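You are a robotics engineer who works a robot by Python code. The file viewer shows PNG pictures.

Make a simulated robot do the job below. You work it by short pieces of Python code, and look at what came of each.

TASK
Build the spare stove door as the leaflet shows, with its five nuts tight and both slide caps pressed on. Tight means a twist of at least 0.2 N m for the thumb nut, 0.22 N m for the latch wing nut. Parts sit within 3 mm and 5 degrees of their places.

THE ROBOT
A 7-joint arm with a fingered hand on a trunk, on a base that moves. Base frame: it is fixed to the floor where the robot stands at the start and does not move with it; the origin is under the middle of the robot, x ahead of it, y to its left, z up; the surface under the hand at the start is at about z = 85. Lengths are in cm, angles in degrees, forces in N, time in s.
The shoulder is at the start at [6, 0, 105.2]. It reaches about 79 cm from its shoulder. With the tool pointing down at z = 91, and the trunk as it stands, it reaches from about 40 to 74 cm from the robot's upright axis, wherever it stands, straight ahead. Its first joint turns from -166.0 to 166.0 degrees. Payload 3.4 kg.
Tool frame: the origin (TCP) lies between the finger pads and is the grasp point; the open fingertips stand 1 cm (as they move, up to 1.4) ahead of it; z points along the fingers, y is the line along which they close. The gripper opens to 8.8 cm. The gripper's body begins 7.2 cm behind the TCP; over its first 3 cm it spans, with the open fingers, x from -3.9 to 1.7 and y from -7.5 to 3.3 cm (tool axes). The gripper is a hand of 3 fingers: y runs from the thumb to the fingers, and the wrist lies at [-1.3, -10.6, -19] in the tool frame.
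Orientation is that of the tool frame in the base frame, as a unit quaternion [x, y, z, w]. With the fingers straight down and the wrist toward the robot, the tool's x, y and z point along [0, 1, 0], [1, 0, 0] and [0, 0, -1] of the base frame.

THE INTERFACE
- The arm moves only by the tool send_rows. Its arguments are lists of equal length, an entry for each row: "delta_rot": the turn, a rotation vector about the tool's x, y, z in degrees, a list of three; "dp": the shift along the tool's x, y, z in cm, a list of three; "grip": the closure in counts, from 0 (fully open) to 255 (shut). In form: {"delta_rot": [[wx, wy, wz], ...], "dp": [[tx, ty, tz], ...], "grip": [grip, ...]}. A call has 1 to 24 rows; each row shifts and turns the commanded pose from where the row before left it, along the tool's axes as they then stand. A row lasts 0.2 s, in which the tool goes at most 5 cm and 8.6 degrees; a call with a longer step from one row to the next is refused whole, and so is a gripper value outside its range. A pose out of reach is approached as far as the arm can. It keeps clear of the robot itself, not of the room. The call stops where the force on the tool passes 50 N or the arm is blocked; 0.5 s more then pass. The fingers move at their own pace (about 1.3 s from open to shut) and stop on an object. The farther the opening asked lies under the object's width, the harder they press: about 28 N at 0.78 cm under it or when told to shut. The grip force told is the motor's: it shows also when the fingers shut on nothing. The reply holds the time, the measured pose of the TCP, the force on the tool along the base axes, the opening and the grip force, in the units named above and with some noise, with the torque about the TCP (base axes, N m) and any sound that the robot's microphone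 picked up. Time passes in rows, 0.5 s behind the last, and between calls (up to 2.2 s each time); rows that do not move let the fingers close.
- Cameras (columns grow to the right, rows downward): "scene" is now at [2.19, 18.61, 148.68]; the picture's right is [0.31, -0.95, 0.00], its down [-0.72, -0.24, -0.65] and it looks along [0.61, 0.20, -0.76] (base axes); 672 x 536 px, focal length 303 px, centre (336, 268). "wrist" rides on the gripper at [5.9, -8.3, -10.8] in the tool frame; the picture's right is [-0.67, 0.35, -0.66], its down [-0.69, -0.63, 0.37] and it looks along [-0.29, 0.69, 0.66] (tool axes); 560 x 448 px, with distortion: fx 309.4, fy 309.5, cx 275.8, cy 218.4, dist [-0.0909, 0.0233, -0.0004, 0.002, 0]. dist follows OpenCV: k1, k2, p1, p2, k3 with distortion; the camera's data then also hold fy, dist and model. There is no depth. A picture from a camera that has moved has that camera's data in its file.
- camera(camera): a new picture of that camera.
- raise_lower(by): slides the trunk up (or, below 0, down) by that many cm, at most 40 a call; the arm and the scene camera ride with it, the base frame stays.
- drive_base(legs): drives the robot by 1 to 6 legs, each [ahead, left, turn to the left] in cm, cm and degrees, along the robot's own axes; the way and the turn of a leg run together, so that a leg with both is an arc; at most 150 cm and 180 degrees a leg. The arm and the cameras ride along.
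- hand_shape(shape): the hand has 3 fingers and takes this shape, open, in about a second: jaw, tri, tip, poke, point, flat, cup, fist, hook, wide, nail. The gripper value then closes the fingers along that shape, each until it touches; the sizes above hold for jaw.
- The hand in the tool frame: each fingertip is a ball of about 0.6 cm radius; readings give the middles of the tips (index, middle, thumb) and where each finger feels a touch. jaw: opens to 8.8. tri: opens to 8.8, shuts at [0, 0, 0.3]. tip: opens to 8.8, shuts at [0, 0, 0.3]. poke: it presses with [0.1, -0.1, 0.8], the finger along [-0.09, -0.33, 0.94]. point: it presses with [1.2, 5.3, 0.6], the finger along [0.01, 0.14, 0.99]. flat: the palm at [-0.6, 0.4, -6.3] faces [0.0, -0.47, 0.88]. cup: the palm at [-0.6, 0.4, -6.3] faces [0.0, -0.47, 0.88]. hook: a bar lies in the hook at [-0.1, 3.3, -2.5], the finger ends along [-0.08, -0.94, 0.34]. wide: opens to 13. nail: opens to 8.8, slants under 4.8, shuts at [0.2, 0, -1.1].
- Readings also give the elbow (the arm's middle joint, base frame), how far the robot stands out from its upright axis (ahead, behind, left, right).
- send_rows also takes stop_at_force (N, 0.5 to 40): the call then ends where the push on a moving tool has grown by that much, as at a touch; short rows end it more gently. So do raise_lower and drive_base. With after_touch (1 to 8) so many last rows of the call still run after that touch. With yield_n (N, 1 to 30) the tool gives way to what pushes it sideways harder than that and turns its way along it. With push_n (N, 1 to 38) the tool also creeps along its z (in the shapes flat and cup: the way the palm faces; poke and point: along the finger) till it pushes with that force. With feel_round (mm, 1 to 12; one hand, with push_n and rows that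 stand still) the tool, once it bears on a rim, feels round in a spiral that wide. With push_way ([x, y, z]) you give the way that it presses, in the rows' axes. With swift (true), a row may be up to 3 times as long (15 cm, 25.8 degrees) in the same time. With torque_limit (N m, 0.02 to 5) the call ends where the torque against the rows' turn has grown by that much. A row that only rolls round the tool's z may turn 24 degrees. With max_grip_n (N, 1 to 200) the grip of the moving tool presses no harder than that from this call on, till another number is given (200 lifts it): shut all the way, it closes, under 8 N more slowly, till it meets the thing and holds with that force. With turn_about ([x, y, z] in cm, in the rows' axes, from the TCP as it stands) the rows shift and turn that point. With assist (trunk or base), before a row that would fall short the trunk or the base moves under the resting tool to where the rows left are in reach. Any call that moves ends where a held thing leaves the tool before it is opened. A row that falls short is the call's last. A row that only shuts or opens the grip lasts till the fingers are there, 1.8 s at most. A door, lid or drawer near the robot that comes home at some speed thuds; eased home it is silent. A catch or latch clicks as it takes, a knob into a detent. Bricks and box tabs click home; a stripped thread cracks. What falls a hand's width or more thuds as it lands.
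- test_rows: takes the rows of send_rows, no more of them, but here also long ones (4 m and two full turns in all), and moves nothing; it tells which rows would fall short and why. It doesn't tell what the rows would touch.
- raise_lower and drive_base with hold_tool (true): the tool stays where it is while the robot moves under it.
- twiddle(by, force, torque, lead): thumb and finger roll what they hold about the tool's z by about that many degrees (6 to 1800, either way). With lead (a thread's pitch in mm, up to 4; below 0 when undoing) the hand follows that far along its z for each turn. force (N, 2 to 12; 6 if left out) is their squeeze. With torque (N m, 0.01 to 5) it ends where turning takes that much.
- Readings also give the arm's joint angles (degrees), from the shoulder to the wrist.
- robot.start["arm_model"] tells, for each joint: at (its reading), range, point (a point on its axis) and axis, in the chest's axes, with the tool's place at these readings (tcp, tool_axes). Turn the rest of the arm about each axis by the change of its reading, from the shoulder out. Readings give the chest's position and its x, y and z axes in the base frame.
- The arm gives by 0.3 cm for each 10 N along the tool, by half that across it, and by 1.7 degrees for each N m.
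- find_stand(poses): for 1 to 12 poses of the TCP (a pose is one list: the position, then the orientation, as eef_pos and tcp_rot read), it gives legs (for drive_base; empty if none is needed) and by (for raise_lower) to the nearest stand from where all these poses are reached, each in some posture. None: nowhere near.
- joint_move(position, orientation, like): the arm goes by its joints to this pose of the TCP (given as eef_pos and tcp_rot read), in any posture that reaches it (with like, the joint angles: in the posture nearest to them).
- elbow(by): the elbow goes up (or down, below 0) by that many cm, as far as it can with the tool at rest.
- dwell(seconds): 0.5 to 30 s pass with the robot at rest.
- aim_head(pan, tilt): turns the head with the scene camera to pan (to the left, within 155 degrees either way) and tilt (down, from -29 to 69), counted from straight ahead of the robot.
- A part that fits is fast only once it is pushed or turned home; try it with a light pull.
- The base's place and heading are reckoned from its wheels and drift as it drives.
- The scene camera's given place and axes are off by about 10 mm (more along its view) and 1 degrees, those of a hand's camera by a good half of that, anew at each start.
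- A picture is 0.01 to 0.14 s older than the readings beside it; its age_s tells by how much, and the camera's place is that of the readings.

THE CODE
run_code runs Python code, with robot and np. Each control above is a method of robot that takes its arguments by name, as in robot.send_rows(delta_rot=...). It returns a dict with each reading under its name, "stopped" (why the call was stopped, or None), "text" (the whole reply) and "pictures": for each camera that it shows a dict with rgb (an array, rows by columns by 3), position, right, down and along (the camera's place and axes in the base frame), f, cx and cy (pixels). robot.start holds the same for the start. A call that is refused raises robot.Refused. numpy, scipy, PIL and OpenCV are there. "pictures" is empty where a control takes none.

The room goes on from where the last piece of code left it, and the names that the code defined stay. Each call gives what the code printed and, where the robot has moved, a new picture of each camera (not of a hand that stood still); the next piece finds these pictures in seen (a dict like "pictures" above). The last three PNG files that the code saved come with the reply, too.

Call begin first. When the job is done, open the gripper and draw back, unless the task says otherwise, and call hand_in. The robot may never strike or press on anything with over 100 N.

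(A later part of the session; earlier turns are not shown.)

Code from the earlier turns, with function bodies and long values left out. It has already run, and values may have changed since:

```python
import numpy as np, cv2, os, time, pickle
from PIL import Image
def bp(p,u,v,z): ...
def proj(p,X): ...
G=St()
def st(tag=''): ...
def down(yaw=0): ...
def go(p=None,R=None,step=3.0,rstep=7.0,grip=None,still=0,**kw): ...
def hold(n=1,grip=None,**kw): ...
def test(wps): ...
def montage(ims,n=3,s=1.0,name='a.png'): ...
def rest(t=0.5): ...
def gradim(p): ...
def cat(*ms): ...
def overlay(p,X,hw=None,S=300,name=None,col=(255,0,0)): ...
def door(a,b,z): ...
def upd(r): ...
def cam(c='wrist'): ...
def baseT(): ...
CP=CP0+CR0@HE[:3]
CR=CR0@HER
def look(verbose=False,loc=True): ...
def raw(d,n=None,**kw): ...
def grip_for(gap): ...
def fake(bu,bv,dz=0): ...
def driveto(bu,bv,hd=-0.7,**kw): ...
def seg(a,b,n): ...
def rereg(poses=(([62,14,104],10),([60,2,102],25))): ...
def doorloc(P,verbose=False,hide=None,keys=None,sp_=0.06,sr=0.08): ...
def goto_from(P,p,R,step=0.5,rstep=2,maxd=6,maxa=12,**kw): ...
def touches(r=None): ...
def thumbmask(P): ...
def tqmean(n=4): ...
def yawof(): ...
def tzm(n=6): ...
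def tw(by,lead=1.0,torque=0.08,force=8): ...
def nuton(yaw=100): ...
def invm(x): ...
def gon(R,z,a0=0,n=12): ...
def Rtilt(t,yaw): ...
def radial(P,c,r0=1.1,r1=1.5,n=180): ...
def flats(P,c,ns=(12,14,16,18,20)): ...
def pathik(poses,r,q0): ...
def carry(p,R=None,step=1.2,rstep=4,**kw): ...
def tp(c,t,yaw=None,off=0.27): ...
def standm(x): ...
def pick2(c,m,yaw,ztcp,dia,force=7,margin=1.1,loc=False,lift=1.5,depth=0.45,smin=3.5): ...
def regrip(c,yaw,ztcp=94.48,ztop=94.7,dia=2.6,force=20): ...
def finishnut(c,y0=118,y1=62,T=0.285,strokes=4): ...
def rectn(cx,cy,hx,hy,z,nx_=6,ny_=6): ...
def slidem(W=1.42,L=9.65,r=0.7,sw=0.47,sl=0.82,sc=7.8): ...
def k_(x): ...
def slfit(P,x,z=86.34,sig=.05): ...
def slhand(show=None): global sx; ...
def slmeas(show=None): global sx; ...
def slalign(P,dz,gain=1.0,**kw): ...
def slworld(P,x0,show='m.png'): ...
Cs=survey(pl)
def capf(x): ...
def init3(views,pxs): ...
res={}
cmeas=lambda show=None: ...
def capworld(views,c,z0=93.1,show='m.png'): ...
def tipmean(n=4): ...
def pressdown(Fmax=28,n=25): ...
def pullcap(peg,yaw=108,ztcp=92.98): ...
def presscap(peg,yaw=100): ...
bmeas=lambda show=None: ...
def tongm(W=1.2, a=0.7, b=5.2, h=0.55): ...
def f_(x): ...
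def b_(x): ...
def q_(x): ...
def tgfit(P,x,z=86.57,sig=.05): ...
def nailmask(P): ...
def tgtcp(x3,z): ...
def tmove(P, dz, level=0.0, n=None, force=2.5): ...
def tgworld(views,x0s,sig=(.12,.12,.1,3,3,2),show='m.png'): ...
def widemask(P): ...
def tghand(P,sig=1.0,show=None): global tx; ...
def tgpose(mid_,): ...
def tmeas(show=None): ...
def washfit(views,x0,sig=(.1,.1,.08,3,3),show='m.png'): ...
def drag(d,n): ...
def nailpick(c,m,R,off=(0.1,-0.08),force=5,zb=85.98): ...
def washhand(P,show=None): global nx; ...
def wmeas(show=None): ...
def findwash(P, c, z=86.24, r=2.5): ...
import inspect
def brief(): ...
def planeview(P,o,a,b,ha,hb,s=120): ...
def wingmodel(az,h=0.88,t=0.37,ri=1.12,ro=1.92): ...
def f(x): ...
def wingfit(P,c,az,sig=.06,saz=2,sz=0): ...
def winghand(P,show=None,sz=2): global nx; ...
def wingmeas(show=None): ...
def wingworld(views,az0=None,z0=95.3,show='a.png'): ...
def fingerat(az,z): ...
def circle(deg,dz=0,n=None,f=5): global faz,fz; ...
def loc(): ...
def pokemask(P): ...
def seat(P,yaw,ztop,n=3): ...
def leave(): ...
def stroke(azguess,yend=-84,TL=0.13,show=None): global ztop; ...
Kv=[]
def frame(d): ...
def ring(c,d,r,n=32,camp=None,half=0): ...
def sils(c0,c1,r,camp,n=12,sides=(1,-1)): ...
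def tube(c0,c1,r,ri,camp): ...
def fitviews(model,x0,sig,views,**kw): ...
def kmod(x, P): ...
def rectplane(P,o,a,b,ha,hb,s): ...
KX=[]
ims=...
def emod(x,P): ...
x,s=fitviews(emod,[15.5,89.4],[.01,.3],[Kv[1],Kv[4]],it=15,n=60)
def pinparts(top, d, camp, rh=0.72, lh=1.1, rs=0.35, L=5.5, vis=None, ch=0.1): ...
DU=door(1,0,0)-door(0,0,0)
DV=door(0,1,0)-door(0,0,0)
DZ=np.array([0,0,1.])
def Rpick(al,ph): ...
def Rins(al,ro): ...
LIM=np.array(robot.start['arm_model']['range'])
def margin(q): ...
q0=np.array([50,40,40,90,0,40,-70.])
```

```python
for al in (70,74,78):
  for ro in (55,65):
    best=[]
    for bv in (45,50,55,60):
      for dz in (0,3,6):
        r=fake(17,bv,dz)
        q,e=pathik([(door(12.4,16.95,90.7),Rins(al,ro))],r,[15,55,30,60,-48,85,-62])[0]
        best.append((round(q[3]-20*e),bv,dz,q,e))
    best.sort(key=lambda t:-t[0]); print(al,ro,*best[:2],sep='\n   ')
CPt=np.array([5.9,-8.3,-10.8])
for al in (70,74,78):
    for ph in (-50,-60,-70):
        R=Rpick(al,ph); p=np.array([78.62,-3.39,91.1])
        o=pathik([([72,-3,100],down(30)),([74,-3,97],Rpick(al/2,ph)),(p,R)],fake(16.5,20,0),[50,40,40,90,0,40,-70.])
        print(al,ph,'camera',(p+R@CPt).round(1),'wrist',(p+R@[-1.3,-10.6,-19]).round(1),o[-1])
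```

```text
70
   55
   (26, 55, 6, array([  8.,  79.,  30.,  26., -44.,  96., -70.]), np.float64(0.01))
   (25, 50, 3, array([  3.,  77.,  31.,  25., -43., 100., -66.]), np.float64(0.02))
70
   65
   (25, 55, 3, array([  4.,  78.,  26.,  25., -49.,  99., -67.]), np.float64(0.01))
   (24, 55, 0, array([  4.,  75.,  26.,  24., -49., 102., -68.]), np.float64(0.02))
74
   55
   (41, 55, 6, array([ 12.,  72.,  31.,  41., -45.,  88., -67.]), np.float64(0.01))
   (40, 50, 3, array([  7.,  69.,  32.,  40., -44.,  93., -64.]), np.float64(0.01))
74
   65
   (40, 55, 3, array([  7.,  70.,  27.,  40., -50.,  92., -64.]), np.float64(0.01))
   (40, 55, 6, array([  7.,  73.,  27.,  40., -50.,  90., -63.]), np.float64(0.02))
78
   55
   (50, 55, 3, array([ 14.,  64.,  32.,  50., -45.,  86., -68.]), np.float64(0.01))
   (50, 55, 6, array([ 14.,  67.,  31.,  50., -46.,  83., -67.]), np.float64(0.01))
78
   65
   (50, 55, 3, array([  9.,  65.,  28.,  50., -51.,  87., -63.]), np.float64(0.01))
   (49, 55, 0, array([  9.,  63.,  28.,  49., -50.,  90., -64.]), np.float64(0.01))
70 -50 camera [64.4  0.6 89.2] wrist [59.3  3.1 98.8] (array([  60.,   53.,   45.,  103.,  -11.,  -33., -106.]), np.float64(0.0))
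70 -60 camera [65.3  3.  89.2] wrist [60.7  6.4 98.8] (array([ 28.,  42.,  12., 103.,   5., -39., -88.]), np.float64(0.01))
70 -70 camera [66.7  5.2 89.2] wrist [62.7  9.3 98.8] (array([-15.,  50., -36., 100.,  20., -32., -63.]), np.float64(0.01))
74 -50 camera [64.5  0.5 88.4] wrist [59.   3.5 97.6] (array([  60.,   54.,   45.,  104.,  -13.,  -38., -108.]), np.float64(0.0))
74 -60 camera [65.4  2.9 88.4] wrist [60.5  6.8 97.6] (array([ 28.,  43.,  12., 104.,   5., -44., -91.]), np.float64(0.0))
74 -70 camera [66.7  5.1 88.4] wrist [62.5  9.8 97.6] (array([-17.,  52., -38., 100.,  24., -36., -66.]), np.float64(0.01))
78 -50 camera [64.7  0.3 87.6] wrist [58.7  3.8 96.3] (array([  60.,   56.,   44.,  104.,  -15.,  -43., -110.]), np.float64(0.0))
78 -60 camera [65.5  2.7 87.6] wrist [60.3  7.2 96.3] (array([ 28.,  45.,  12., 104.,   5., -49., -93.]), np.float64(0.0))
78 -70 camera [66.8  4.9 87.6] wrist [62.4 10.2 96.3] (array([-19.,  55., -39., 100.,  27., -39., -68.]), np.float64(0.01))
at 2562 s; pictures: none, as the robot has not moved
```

```python
go([56,40,104],down(30),step=3); go([58,14,106],down(10),step=4)
upd(robot.aim_head(pan=5,tilt=66)); S=cam('scene'); print(S['position'],baseT(),G.r['stands out'] if 'stands out' in G.r else None)
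im=Image.fromarray(S['rgb']).resize((1344,1072)); from PIL import ImageDraw; dr=ImageDraw.Draw(im)
for u in (40,45,50,55,60):
    for v in range(-10,100,10):
        p=proj(S,np.array([[u,v,0.]]))[0]*2; dr.ellipse([p[0]-2,p[1]-2,p[0]+2,p[1]+2],fill=(255,0,0))
        if u==40: dr.text((p[0]-8,p[1]+5),str(v),fill=(255,255,0))
im.save('a.png')
```

```text
[ 14.654  51.695 146.14 ] [14.036 35.4   -0.908] [48.5, 26.9, 27.0, 29.2]
Traceback (most recent call last):
  File "code262", line 6, in <module>
    p=proj(S,np.array([[u,v,0.]]))[0]*2; dr.ellipse([p[0]-2,p[1]-2,p[0]+2,p[1]+2],fill=(255,0,0))
                                                     ~^^^
IndexError: invalid index to scalar variable.
at 2568 s; pictures: scene, wrist
```

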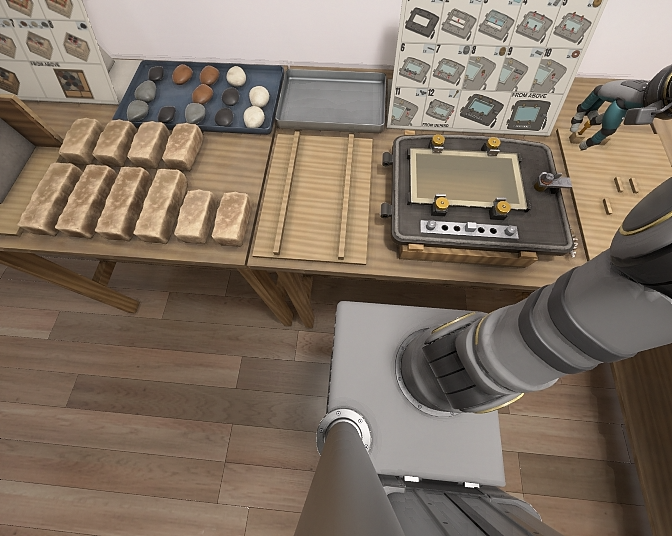

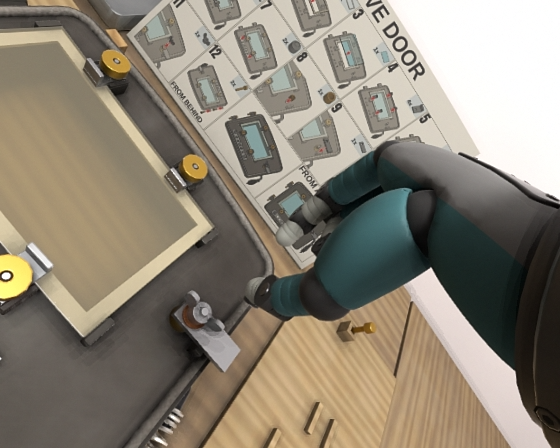

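```python
im=Image.fromarray(S['rgb']).resize((2016,1608),Image.BICUBIC); dr=ImageDraw.Draw(im)
for u in (35,40,45,50,55,60):
    for v in range(-10,100,5):
        p=(np.array(proj(S,np.array([[u,v,0.],[u,v,0.]])))[0]+0.5)*3; dr.ellipse([p[0]-2,p[1]-2,p[0]+2,p[1]+2],fill=(255,0,0) if u!=45 else (0,255,255))
        if u==35: dr.text((p[0]-8,p[1]+5),str(v),fill=(255,255,0))
im.crop((600,700,1800,1200)).save('a.png')
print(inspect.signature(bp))
for px in ((288,326),(310,328),(338,301),(330,390),(470,308)): print(px,bp(S,px,0).round(1), bp(S,px,28).round(1))
```

```text
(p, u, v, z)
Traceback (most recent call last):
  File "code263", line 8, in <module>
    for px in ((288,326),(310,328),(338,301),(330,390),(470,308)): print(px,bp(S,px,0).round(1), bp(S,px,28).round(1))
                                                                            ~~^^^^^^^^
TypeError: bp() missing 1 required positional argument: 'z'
at 2568 s; pictures: a.png
```

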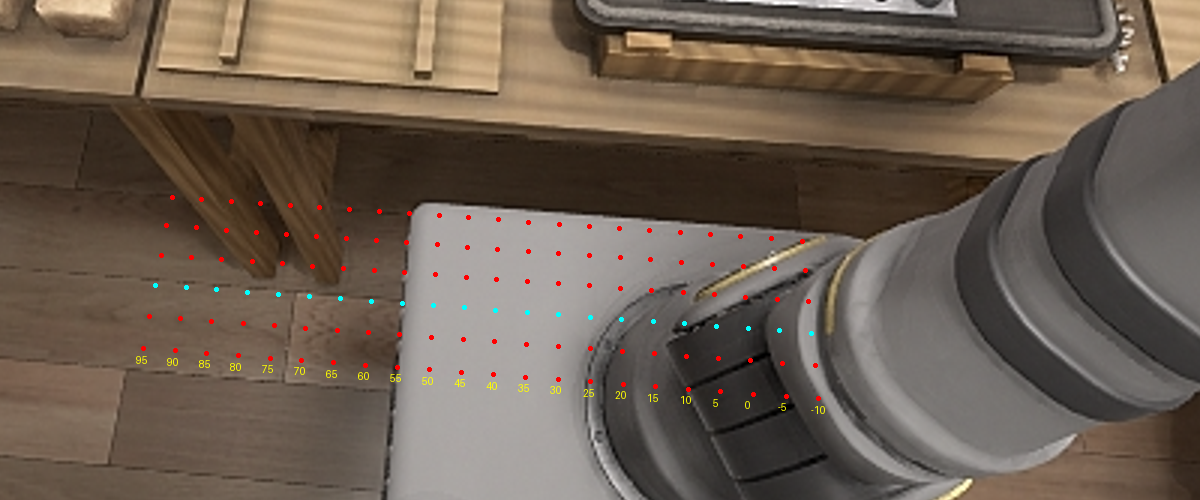

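```python
upd(robot.aim_head(pan=-8,tilt=58))
driveto(16.5,19,stop_at_force=10)
rereg(); print(G.q)
print(test([([70,-3,100],down(30)),([72,0,97],Rpick(35,-45)),([75.5,-0.3,94],Rpick(60,-45)),([76.5,-1.3,92.5],Rpick(71,-45)),([78.6,-3.4,91.1],Rpick(71,-45))]))
Pv=[]
for p,R in (([76,-7,97],down(-30)),([77,-8,96.5],down(15)),([73,-5,96],Rpick(30,-50))):
    go(p,R,step=2,stop_at_force=5); rest(); P=look(); P['mask']=thumbmask(P); Pv.append(P); print(P['dx'].round(2),G.q.round(0),G.r['stopped'])
montage([overlay(P,pinparts(res[k][:3],[0,0,-1],P['position'],vis=3.6)[0],S=600,hw=65) for k in ('pin1','pin2') for P in Pv],3,1,'a.png')
```

```text
base [16.64  19.313 -0.908] None 
register [-0.029 -0.06   0.038  0.05 ] n [288, 264] median px 0.23
[ 56.7   8.3  20.  105.6  37.5  55.1 -82.1]
every row is in reach
fingertips at the last pose, as now bent (base frame): [[75.3, 28.1, 91.1], [70.9, 27.5, 93.1], [73.7, 24.5, 91.1]]
[0.05 0.02 0.01 0.04 0.01 0.03] [22. 37. -6. 73.  3. 33.  2.] None
[ 0.08  0.01  0.04  0.06 -0.06 -0.01] [ 43.  56.  21.  45.  12.  57. -55.] None
[-0.03 -0.04 -0.04  0.    0.03 -0.03] [ 64.  36.  42.  90.  15.  25. -99.] None
at 2593 s; pictures: scene, wrist, a.png
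```

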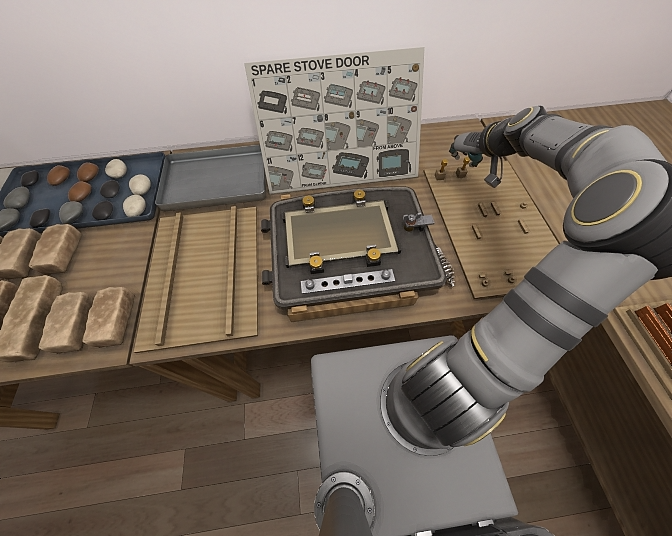

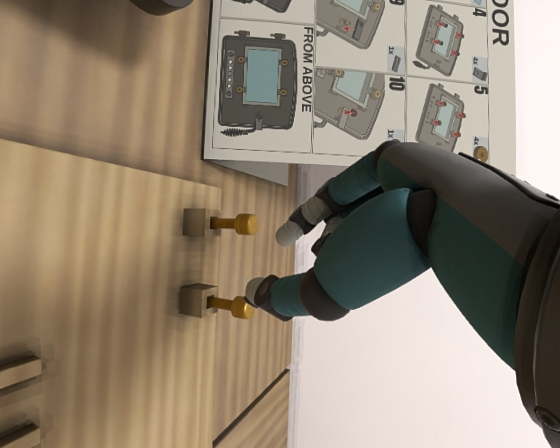

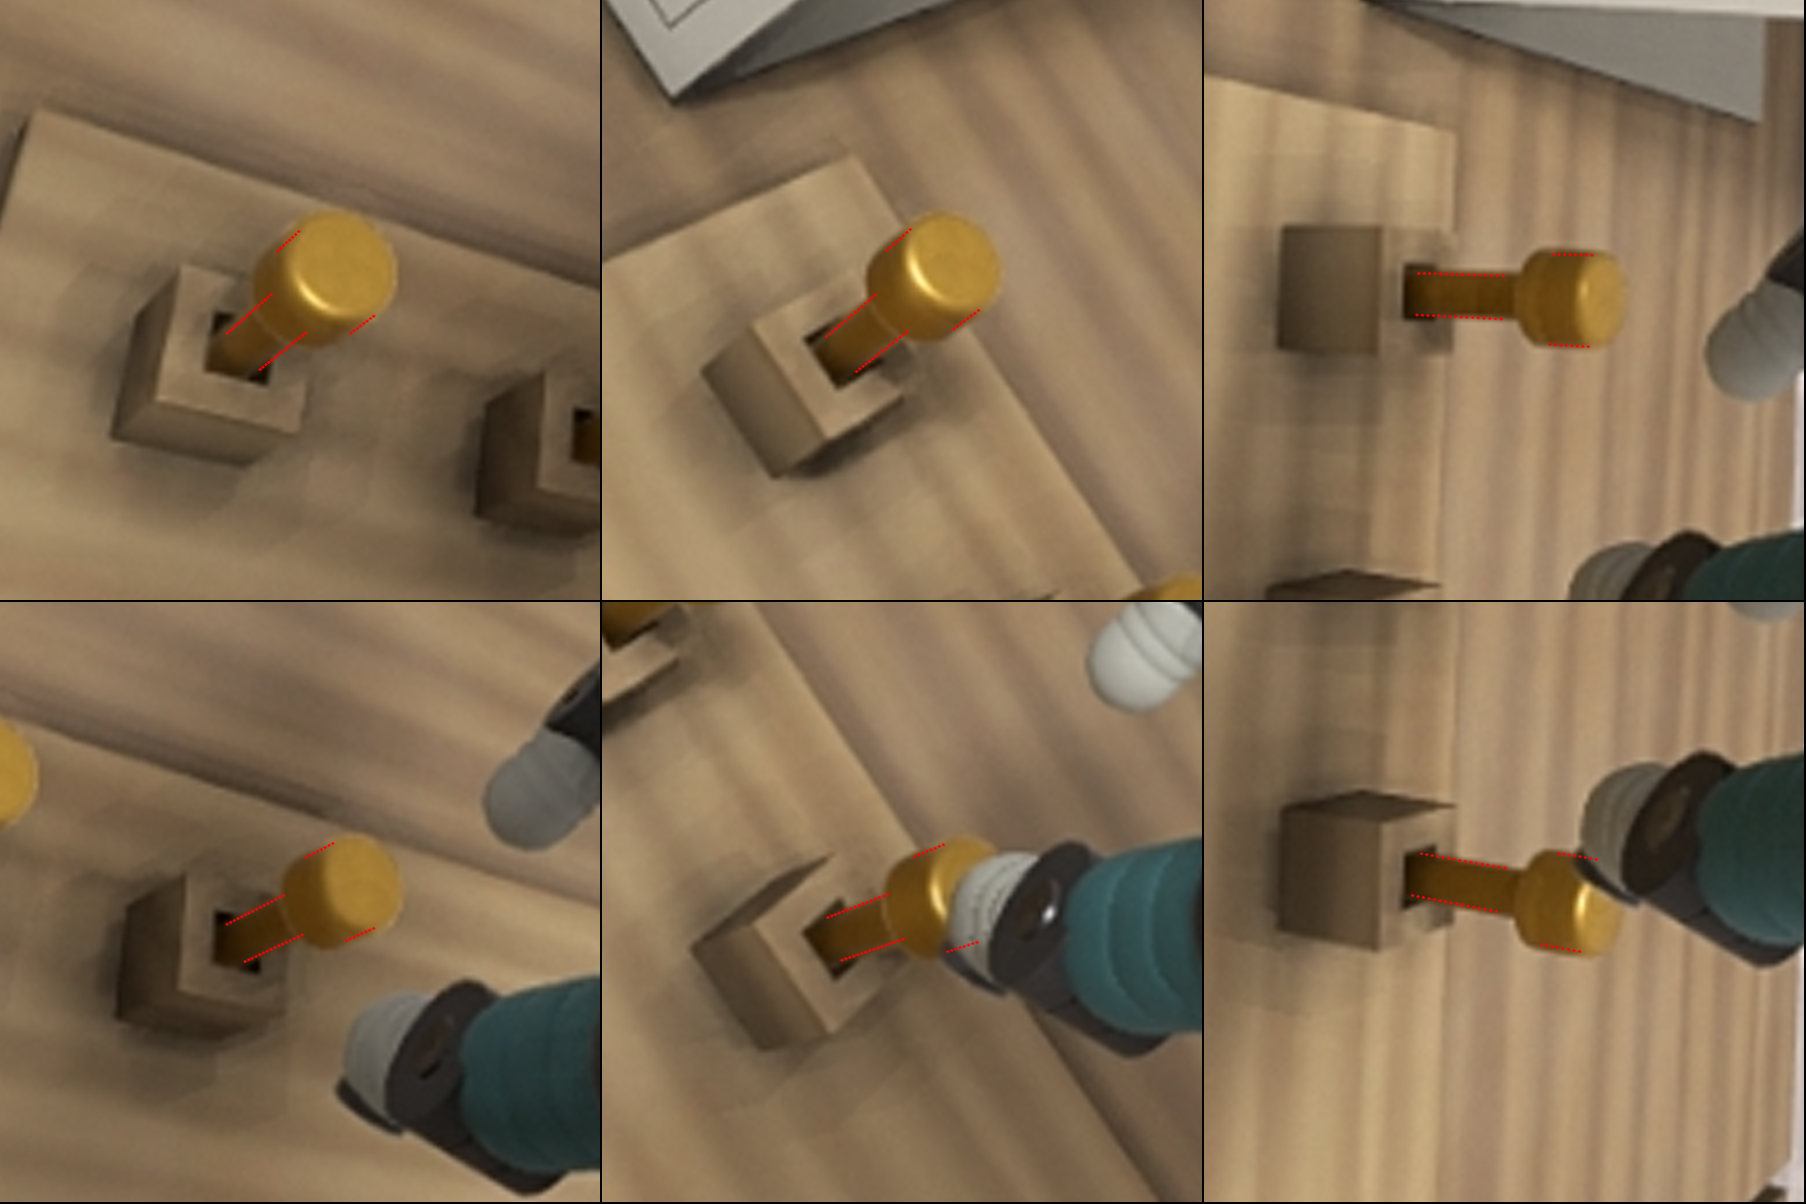

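```python
PH=-45; AL=71
fw=np.array([np.cos(np.radians(PH)),np.sin(np.radians(PH)),0]); p1=np.array([78.62,-3.39,91.08])
for p,R in ((p1-4.5*fw+[0,0,4],Rpick(50,PH)),(p1-3*fw+[0,0,2.5],Rpick(AL,PH))):
    go(p,R,step=1,rstep=4,stop_at_force=5); rest(); P=look(); P['mask']=thumbmask(P); Pv.append(P); print(P['dx'].round(2),G.q.round(0),G.r['stopped'])
def pinmodel(top,d,camp,g=None,vis=None):
    rh,lh,rs,L,ch=g if g is not None else PG
    top=np.array(top,float); d=np.array(d,float)/np.linalg.norm(d); Lv=vis or L-0.25
    parts=[sils(top+d*(ch+0.05),top+d*(lh-ch-0.05),rh,camp,10),sils(top+d*(lh+0.45),top+d*Lv,rs,camp,int(Lv*5))]
    # outline of the head's two rounded ends and of the tip
    w=camp-top; w=w/np.linalg.norm(w)
    def rim(c,o,r,rr):  # outline of a rounded rim: torus of radius r-rr, tube rr, on the side o
        w=camp-c; w=w/np.linalg.norm(w); a=w-d*(w@d); a/=np.linalg.norm(a); b=np.cross(d,a); sg=-1 if w@o>0 else 1
        th=np.linspace(-1.25,1.25,14); rad=sg*np.outer(np.cos(th),a)+np.outer(np.sin(th),b); T=np.cross(d,rad)
        n=np.cross(T,w); n/=np.linalg.norm(n,axis=1)[:,None]; n*=np.sign(n@o+1e-3*(n*rad).sum(1))[:,None]
        return c-o*rr+(r-rr)*rad+rr*n,T
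    parts+=[rim(top,-d,rh,ch),rim(top+d*lh,d,rh,ch)]
    if vis is None: parts.append(rim(top+d*L,d,rs,0.1))
    return cat(*parts)
PG=np.array([0.73,1.15,0.35,5.6,0.2])
def m1(x,P): return pinmodel(x[:3],[x[3],x[4],-1],P['position'],[x[5],x[6],x[7],5.6,x[8]],vis=3.4)
x1,s=fitviews(m1,[78.62,-3.39,91.62,0,0,0.73,1.15,0.35,0.2],[.06,.06,.06,.02,.02,.02,.05,.015,.04],Pv,it=25,n=80); print(x1,s)
montage([overlay(P,m1(x1,P)[0],S=600,hw=60) for P in Pv[2:]],3,1,'a.png')
```

```text
[-0.03 -0.01 -0.05  0.02  0.03 -0.02] [  71.   41.   57.  107.   10.   -5. -113.] None
[-0.   -0.03 -0.11 -0.01  0.04  0.02] [  75.   56.   61.  113.   -9.  -31. -122.] None
[78.601 -3.359 91.691  0.004  0.001  0.779  1.177  0.383  0.1  ] 5.428882325976804
at 2598 s; pictures: scene, wrist, a.png
```

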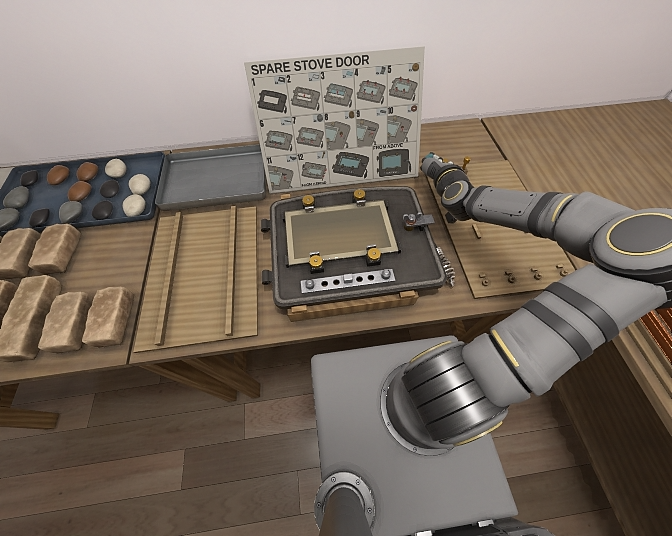

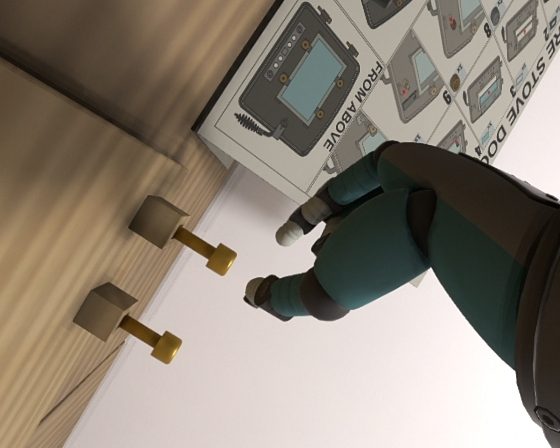

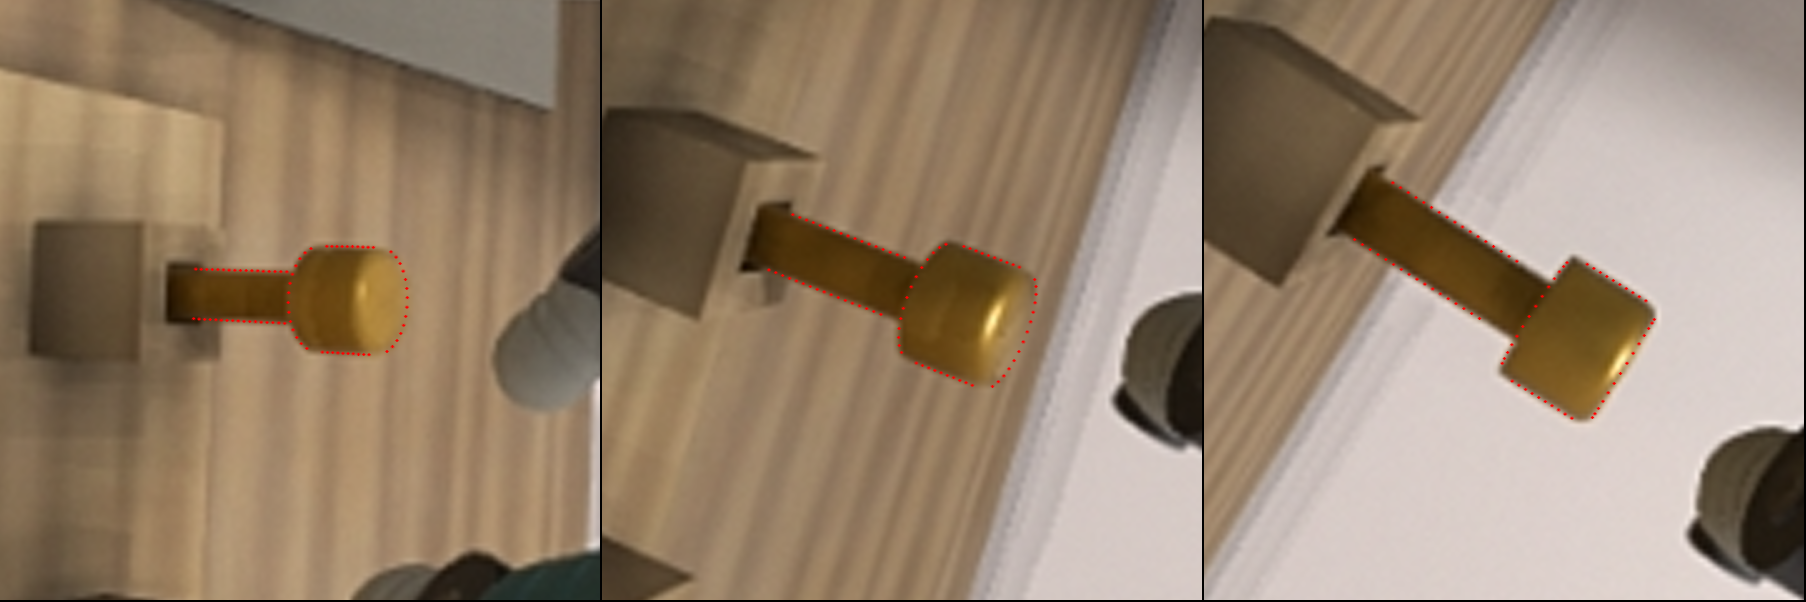

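```python
PG=np.array([0.775,1.19,0.382,5.7,0.11]); ptop=x1[:3].copy(); R=Rpick(AL,PH); PC=np.array([0,-0.04,0.3])
def pinstand(P,top,sig=.05):
    P['mask']=thumbmask(P); w=top-P['position']; w/=np.linalg.norm(w); a=np.cross(w,[0,0,1]); a/=np.linalg.norm(a); b=np.cross(a,w)
    x,s=fitviews(lambda x,Q:pinmodel(top+x[0]*a+x[1]*b+x[2]*w,[0,0,-1],Q['position'],vis=3.4),[0,0,0],[sig,sig,0.01],[P],it=10,n=50)
    return top+x[0]*a+x[1]*b+x[2]*w,s
hold(1,grip=grip_for(2.7))
tg=ptop-[0,0,0.6]-R@PC
goto_from(P,tg-1.3*R[:,2]+[0,0,0.3],R,step=0.5,stop_at_force=3); st()
rest(); P=look(); t,s=pinstand(P,ptop); print(t,s,P['dx'].round(2))
goto_from(P,t-[0,0,0.6]-R@PC,R,step=0.4,stop_at_force=2.5); st()
for k in range(4):
    rest(); P=look(); t,s=pinstand(P,ptop); e=t-[0,0,0.6]-P['tR']@PC-P['tp']; print('err tool',(R.T@e).round(2),t.round(2),round(s,1),P['dx'].round(2),touches()); assert np.abs(e).max()<0.5
    if np.abs(R.T@e).max()<0.06: break
    raw(e*0.75,n=1)
overlay(P,pinmodel(t,[0,0,-1],P['position'],vis=3.4)[0],S=700,hw=70,name='a.png'); print(G.tips,G.fm)
```

```text
p [77.62 -2.16 92.06] yaw 45.4 tilt 71.3 F [-0.5  0.   0.5] T [0.   0.   0.02] gap 2.69 gf 0.0 stop: None 
[78.599 -3.37  91.686] 8.563449273207604 [ 0.01 -0.04 -0.03  0.01 -0.   -0.02]
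 p [78.36 -3.16 91.32] yaw 44.8 tilt 70.7 F [ 0.4 -1.  -0.3] T [-0.01  0.01  0.02] gap 2.69 gf 0.1 stop: None 
err tool [0.04 0.06 0.02] [78.61 -3.37 91.67] 8.3 [ 0.01 -0.04 -0.03  0.01  0.02 -0.04] [None, None, None]
err tool [ 0.02 -0.05  0.02] [78.61 -3.34 91.71] 8.3 [-0.03 -0.02 -0.04  0.02 -0.01  0.01] [None, None, None]
[[-0.06  1.87  0.29]
 [-0.64 -0.25 -4.02]
 [-0.01 -2.02  0.08]] [-0.111  0.23  -0.12 ]
at 2603 s; pictures: scene, wrist, a.png
```

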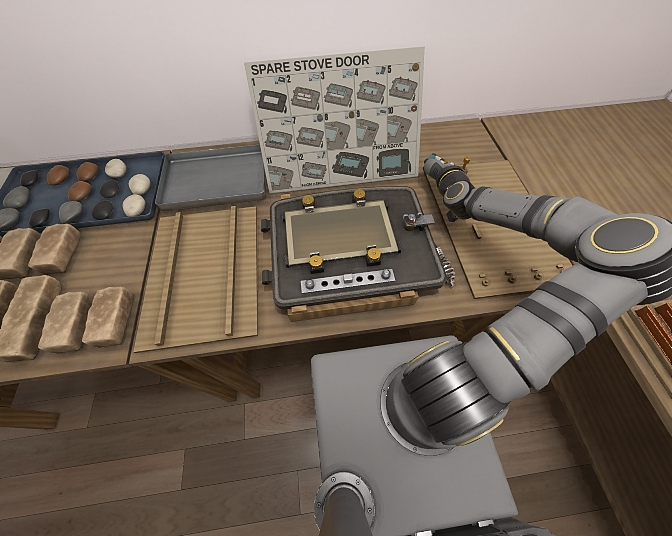

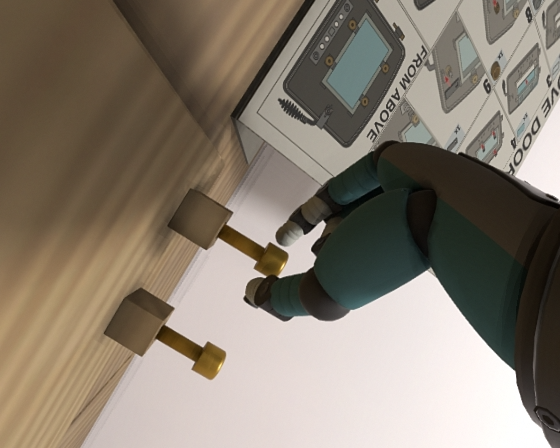

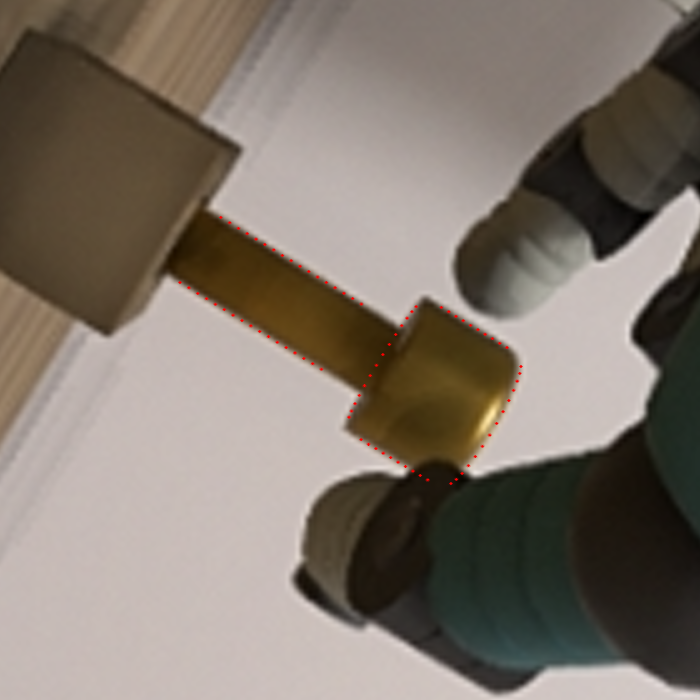

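```python
def pdir(x): a,b=np.radians(x[3:5]); return np.array([np.sin(a)*np.cos(b),np.sin(b),np.cos(a)*np.cos(b)])
def toolcam(P):
    tc=dict(P); tc['position']=CP.copy(); tc['right'],tc['down'],tc['along']=CR.T; gradim(tc); tc['mask']=thumbmask(P); return tc
def pinin(x,camp,vis=None,g=None): d=pdir(x); return pinmodel(x[:3]-0.6*d,d,camp,g=g,vis=vis)
def pinhand(P,vis=None,show=None,sd=0.0,sb=0.0,quiet=False):
    # head centre and direction in the tool frame; sd, sb: freedom along the line of sight (head, tip)
    global px_
    tc=toolcam(P); c0=px_[:3].copy(); d0=pdir(px_); w=c0+2.5*d0-CP; w-=d0*(w@d0); w/=np.linalg.norm(w); a=np.cross(d0,w)
    def un(y):
        c=c0+y[0]*d0+y[1]*a+y[3]*(c0-CP)/np.linalg.norm(c0-CP); d=d0+y[2]*a+y[4]*w; d/=np.linalg.norm(d)
        return np.r_[c,np.degrees(np.arctan2(d[0],d[2])),np.degrees(np.arcsin(d[1]))]
    y,s=fitviews(lambda y,Q:pinin(un(y),CP,vis),np.zeros(5),[.06,.06,.025,sd,sb],[tc],it=14,n=60); px_=un(y)
    if not quiet: print('pin in hand',px_.round(2),'%.1f'%s,'gap',G.gap,touches()[0],touches()[2])
    if show: overlay(tc,pinin(px_,CP,vis)[0],S=800,hw=85,name=show)
    return s
px_=np.r_[P['tR'].T@(t-[0,0,0.6]-P['tp']),0,0]; d=P['tR'].T@[0,0,-1]; px_[3:]=np.degrees([np.arctan2(d[0],d[2]),np.arcsin(d[1])]); print(px_)
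hold(1,grip=grip_for(1.55+0.35),max_grip_n=6); hold(2,grip=255,max_grip_n=6); st(); print(G.tips)
P=look(loc=False); pinhand(P,vis=3.4)
raw([0,0,1.0],n=5); rest(); st(); print(G.tips); P=look(loc=False); pinhand(P,vis=4.3,show='a.png')
```

```text
[ 0.016 -0.088  0.325 70.744 -0.193]
 p [78.52 -3.04 91.3 ] yaw 44.8 tilt 70.8 F [ 0.7  0.9 -0.5] T [-0.01  0.    0.01] gap 1.14 gf 6.3 stop: None mean force: [0.04, 0.07, 0.02] | touch: [[0.01, 0.88, 0.2], -, [-0.04, -0.7, 0.33]]
[[ 0.06  1.21  0.35]
 [-0.71 -0.39 -4.52]
 [ 0.01 -1.08  0.23]]
Traceback (most recent call last):
  File "code267", line 3, in toolcam
    tc=dict(P); tc['position']=CP.copy(); tc['right'],tc['down'],tc['along']=CR.T; gradim(tc); tc['mask']=thumbmask(P); return tc
                                                                                                          ~~~~~~~~~^^^
  File "code96", line 27, in thumbmask
    m=np.full((448,560),255,np.uint8); tc=toolcam(P); t=np.array(P['tips'][2])
                                          ~~~~~~~^^^
  File "code267", line 3, in toolcam
    tc=dict(P); tc['position']=CP.copy(); tc['right'],tc['down'],tc['along']=CR.T; gradim(tc); tc['mask']=thumbmask(P); return tc
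                                                                                                          ~~~~~~~~~^^^
  File "code96", line 27, in thumbmask
    m=np.full((448,560),255,np.uint8); tc=toolcam(P); t=np.array(P['tips'][2])
RecursionError: maximum recursion depth exceeded
at 2606 s; pictures: scene, wrist
```

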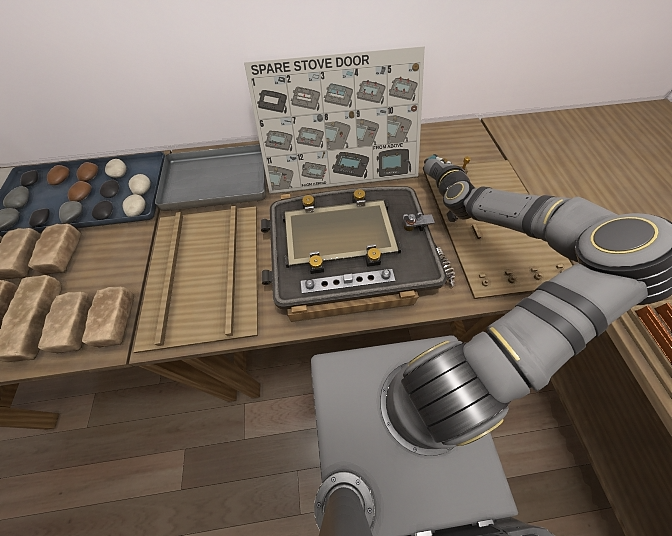

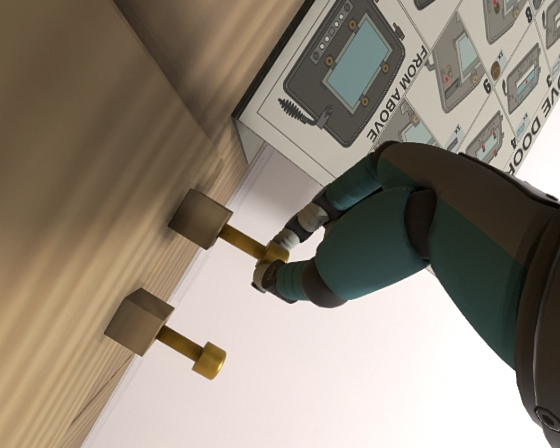

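```python
def toolcam(P):
    tc=dict(P); tc['position']=CP.copy(); tc['right'],tc['down'],tc['along']=CR.T; return tc
def tcam2(P):
    tc=toolcam(P); gradim(tc); tc['mask']=thumbmask(P); return tc
def pinhand(P,vis=None,show=None,sd=0.0,sb=0.0,quiet=False):
    global px_
    tc=tcam2(P); c0=px_[:3].copy(); d0=pdir(px_); w=c0+2.5*d0-CP; w-=d0*(w@d0); w/=np.linalg.norm(w); a=np.cross(d0,w)
    def un(y):
        c=c0+y[0]*d0+y[1]*a+y[3]*(c0-CP)/np.linalg.norm(c0-CP); d=d0+y[2]*a+y[4]*w; d/=np.linalg.norm(d)
        return np.r_[c,np.degrees(np.arctan2(d[0],d[2])),np.degrees(np.arcsin(d[1]))]
    y,s=fitviews(lambda y,Q:pinin(un(y),CP,vis),np.zeros(5),[.06,.06,.025,sd,sb],[tc],it=14,n=60); px_=un(y)
    if not quiet: print('pin in hand',px_.round(2),'%.1f'%s,'gap',G.gap,touches()[0],touches()[2])
    if show: overlay(tc,pinin(px_,CP,vis)[0],S=800,hw=85,name=show)
    return s
P=look(loc=False); pinhand(P,vis=3.4)
raw([0,0,1.0],n=5); rest(); st(); print(G.tips); P=look(loc=False); pinhand(P,vis=4.3,show='a.png')
Image.fromarray((P['rgb']*(0.4+0.6*(thumbmask(P)[...,None]>0))).astype(np.uint8)).save('b.png')
```

```text
pin in hand [ 0.05  0.01  0.26 69.83 -1.4 ] 7.9 gap 1.14 [0.01 0.88 0.2 ] [-0.04 -0.7   0.33]
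 p [78.41 -3.09 92.18] yaw 44.8 tilt 70.8 F [ 0.2  0.6 -0.6] T [ 0.01  0.01 -0.01] gap 1.12 gf 6.2 stop: None mean force: [-0.29, 0.05, -0.5] | touch: [[0.05, 0.93, 0.35], -, [0.09, -0.7, 0.37]]
[[ 0.06  1.21  0.35]
 [-0.7  -0.21 -4.88]
 [ 0.01 -1.08  0.23]]
pin in hand [ 0.06  0.01  0.26 70.3  -0.79] 8.2 gap 1.12 [0.05 0.93 0.35] [ 0.09 -0.7   0.37]
at 2607 s; pictures: scene, wrist, a.png, b.png
```

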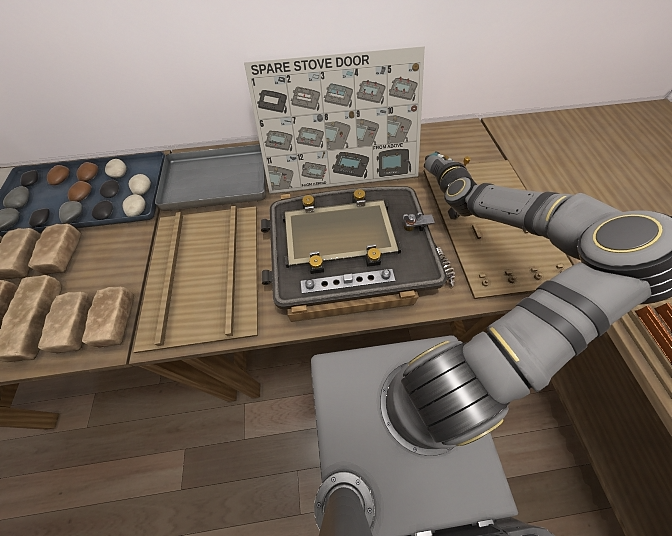

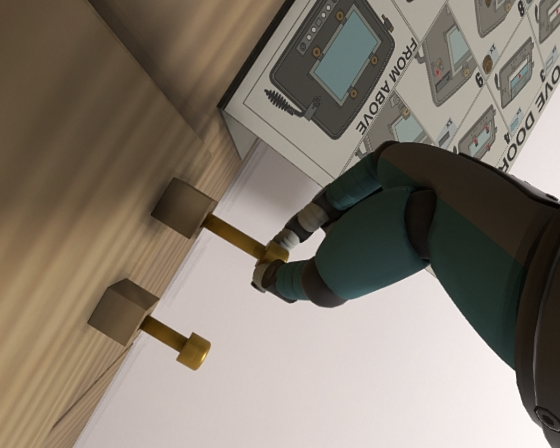

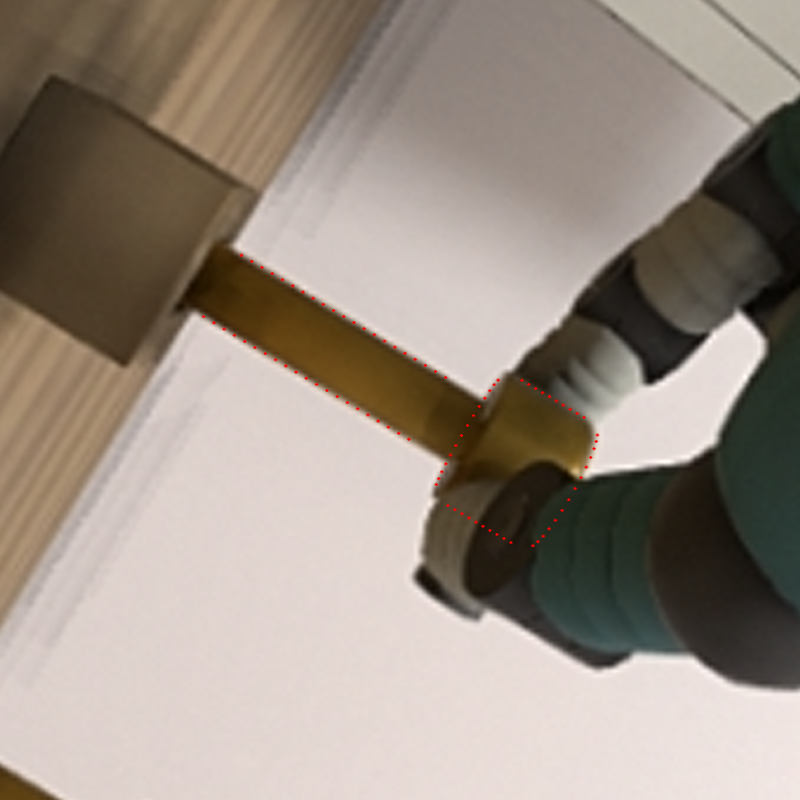

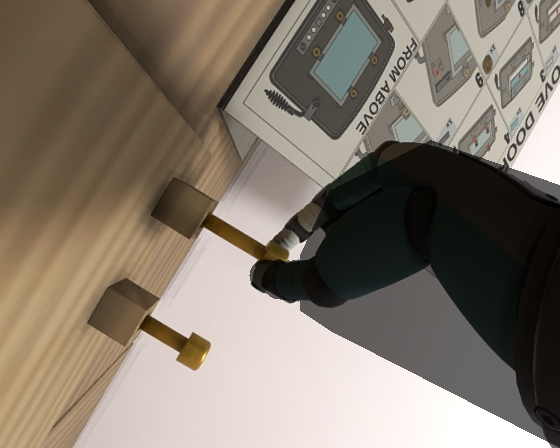

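```python
raw([0,0,1.8],n=6); rest(); st(); P=look(loc=False); pinhand(P,vis=5.0); tc=tcam2(P)
x,s=fitviews(lambda x,Q:pinin(px_,CP,None,[PG[0],PG[1],PG[2],x[0],PG[4]]),[5.68],[.1],[tc],it=8,n=30); print('length',x,s); PG[3]=x[0]
pinhand(P,show='a.png'); px0=px_.copy()
pinhand(P,sd=.1,sb=.04); px_=px0.copy()
print(test([([73,-4,94.2],Rpick(71,-45)),([71,-5,93],Rpick(30,-45)),([71,-5,91.5],Rpick(0,-45)),([72,-1,98],Rpick(-10,-45))]))
```

```text
p [78.37 -3.13 94.14] yaw 44.8 tilt 70.8 F [-0.   0.2 -0.2] T [ 0.    0.03 -0.02] gap 1.12 gf 5.9 stop: None mean force: [-0.05, -0.58, -0.34] | touch: [[-0.01, 0.92, 0.27], -, [-0.01, -0.67, 0.29]]
pin in hand [ 0.03 -0.01  0.26 68.92 -2.59] 8.4 gap 1.12 [-0.01  0.92  0.27] [-0.01 -0.67  0.29]
length [5.71] 8.141703630984766
pin in hand [ 0.02 -0.    0.26 68.89 -2.63] 8.1 gap 1.12 [-0.01  0.92  0.27] [-0.01 -0.67  0.29]
pin in hand [ 0.01  0.02  0.29 70.02 -3.44] 8.2 gap 1.12 [-0.01  0.92  0.27] [-0.01 -0.67  0.29]
every row is in reach
fingertips at the last pose, as now bent (base frame): [[67.7, 27.5, 97.6], [68.7, 25.6, 102.7], [67.0, 25.3, 97.7]]
at 2609 s; pictures: scene, wrist, a.png
```

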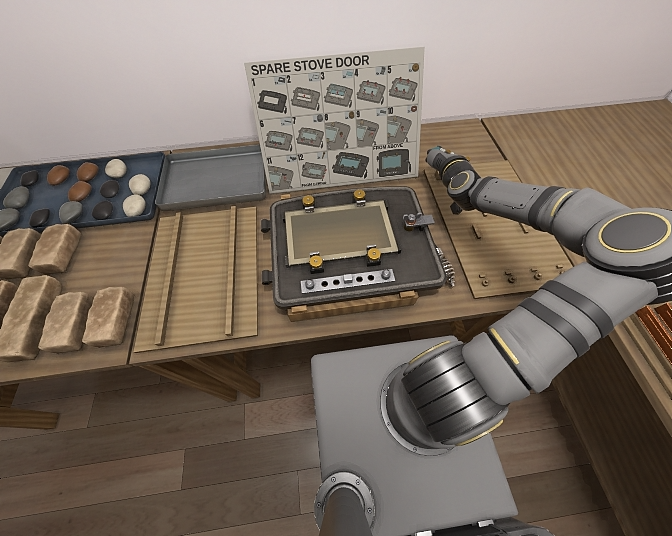

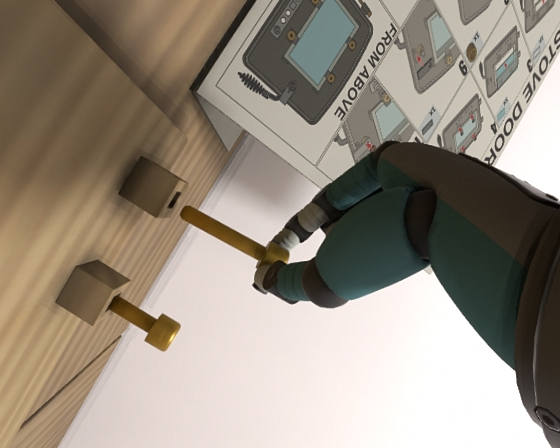

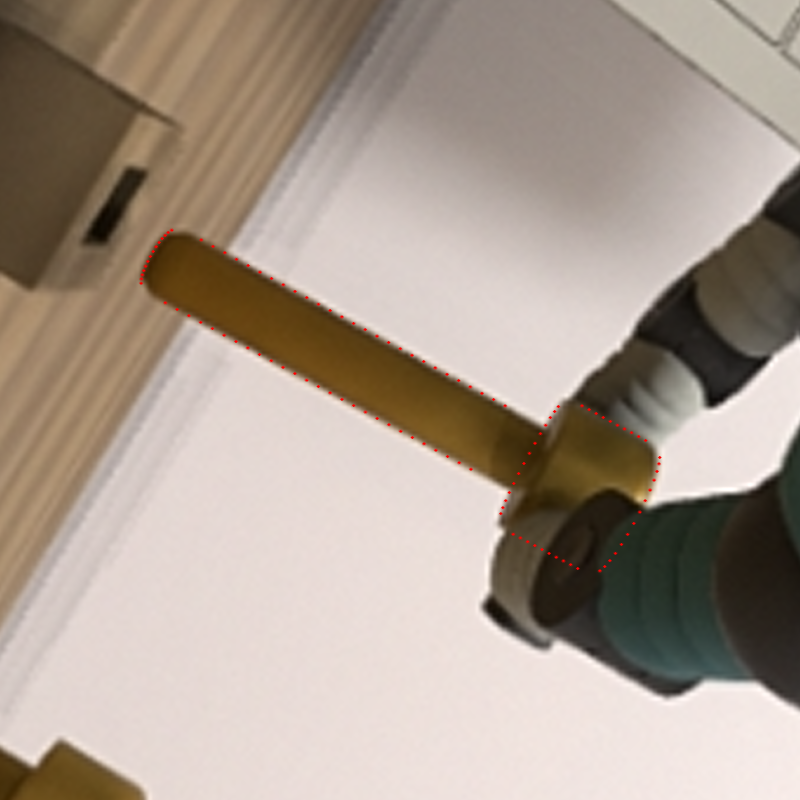

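```python
px_[3:]=[70.2,-3.5]
def pm(show=None,**kw):
    rest(); P=look(loc=False); assert touches()[2] is not None; s=pinhand(P,show=show,**kw); print('    tips',G.tips[0],G.tips[2],G.q.round(0)); return P
carry([73.5,-4,94.2],Rpick(71,-45),step=0.7); pm()
carry([71.5,-5,92.5],Rpick(35,-45),step=0.7,rstep=3); pm()
carry([71,-5,90.5],Rpick(0,-45),step=0.7,rstep=3); pm()
hold(10); P=pm('a.png')
```

```text
pin in hand [ 0.02 -0.01  0.26 70.58 -3.  ] 7.4 gap 1.12 [-0.01  0.92  0.31] [-0.01 -0.75  0.31]
    tips [0.06 1.21 0.35] [ 0.01 -1.1   0.16] [  84.   57.   64.  116.  -15.  -28. -120.]
pin in hand [ 0.01 -0.01  0.26 70.16 -3.55] 5.0 gap 1.12 [-0.06  0.93  0.22] [ 0.   -0.63  0.29]
    tips [0.06 1.21 0.35] [ 0.01 -1.1   0.16] [  77.   45.   56.   99.    3.   17. -104.]
pin in hand [-0.01 -0.01  0.26 69.19 -4.84] 6.0 gap 1.12 [0.01 0.87 0.3 ] [ 0.01 -0.71  0.25]
    tips [0.06 1.21 0.35] [ 0.01 -1.1   0.16] [ 57.  60.  40.  57.   3.  64. -82.]
pin in hand [-0.05 -0.    0.24 69.41 -4.53] 6.0 gap 1.12 [0.02 0.9  0.32] [ 0.   -0.66  0.22]
    tips [0.06 1.21 0.35] [ 0.01 -1.1   0.16] [ 57.  60.  40.  57.   3.  64. -82.]
at 2622 s; pictures: scene, wrist, a.png
```

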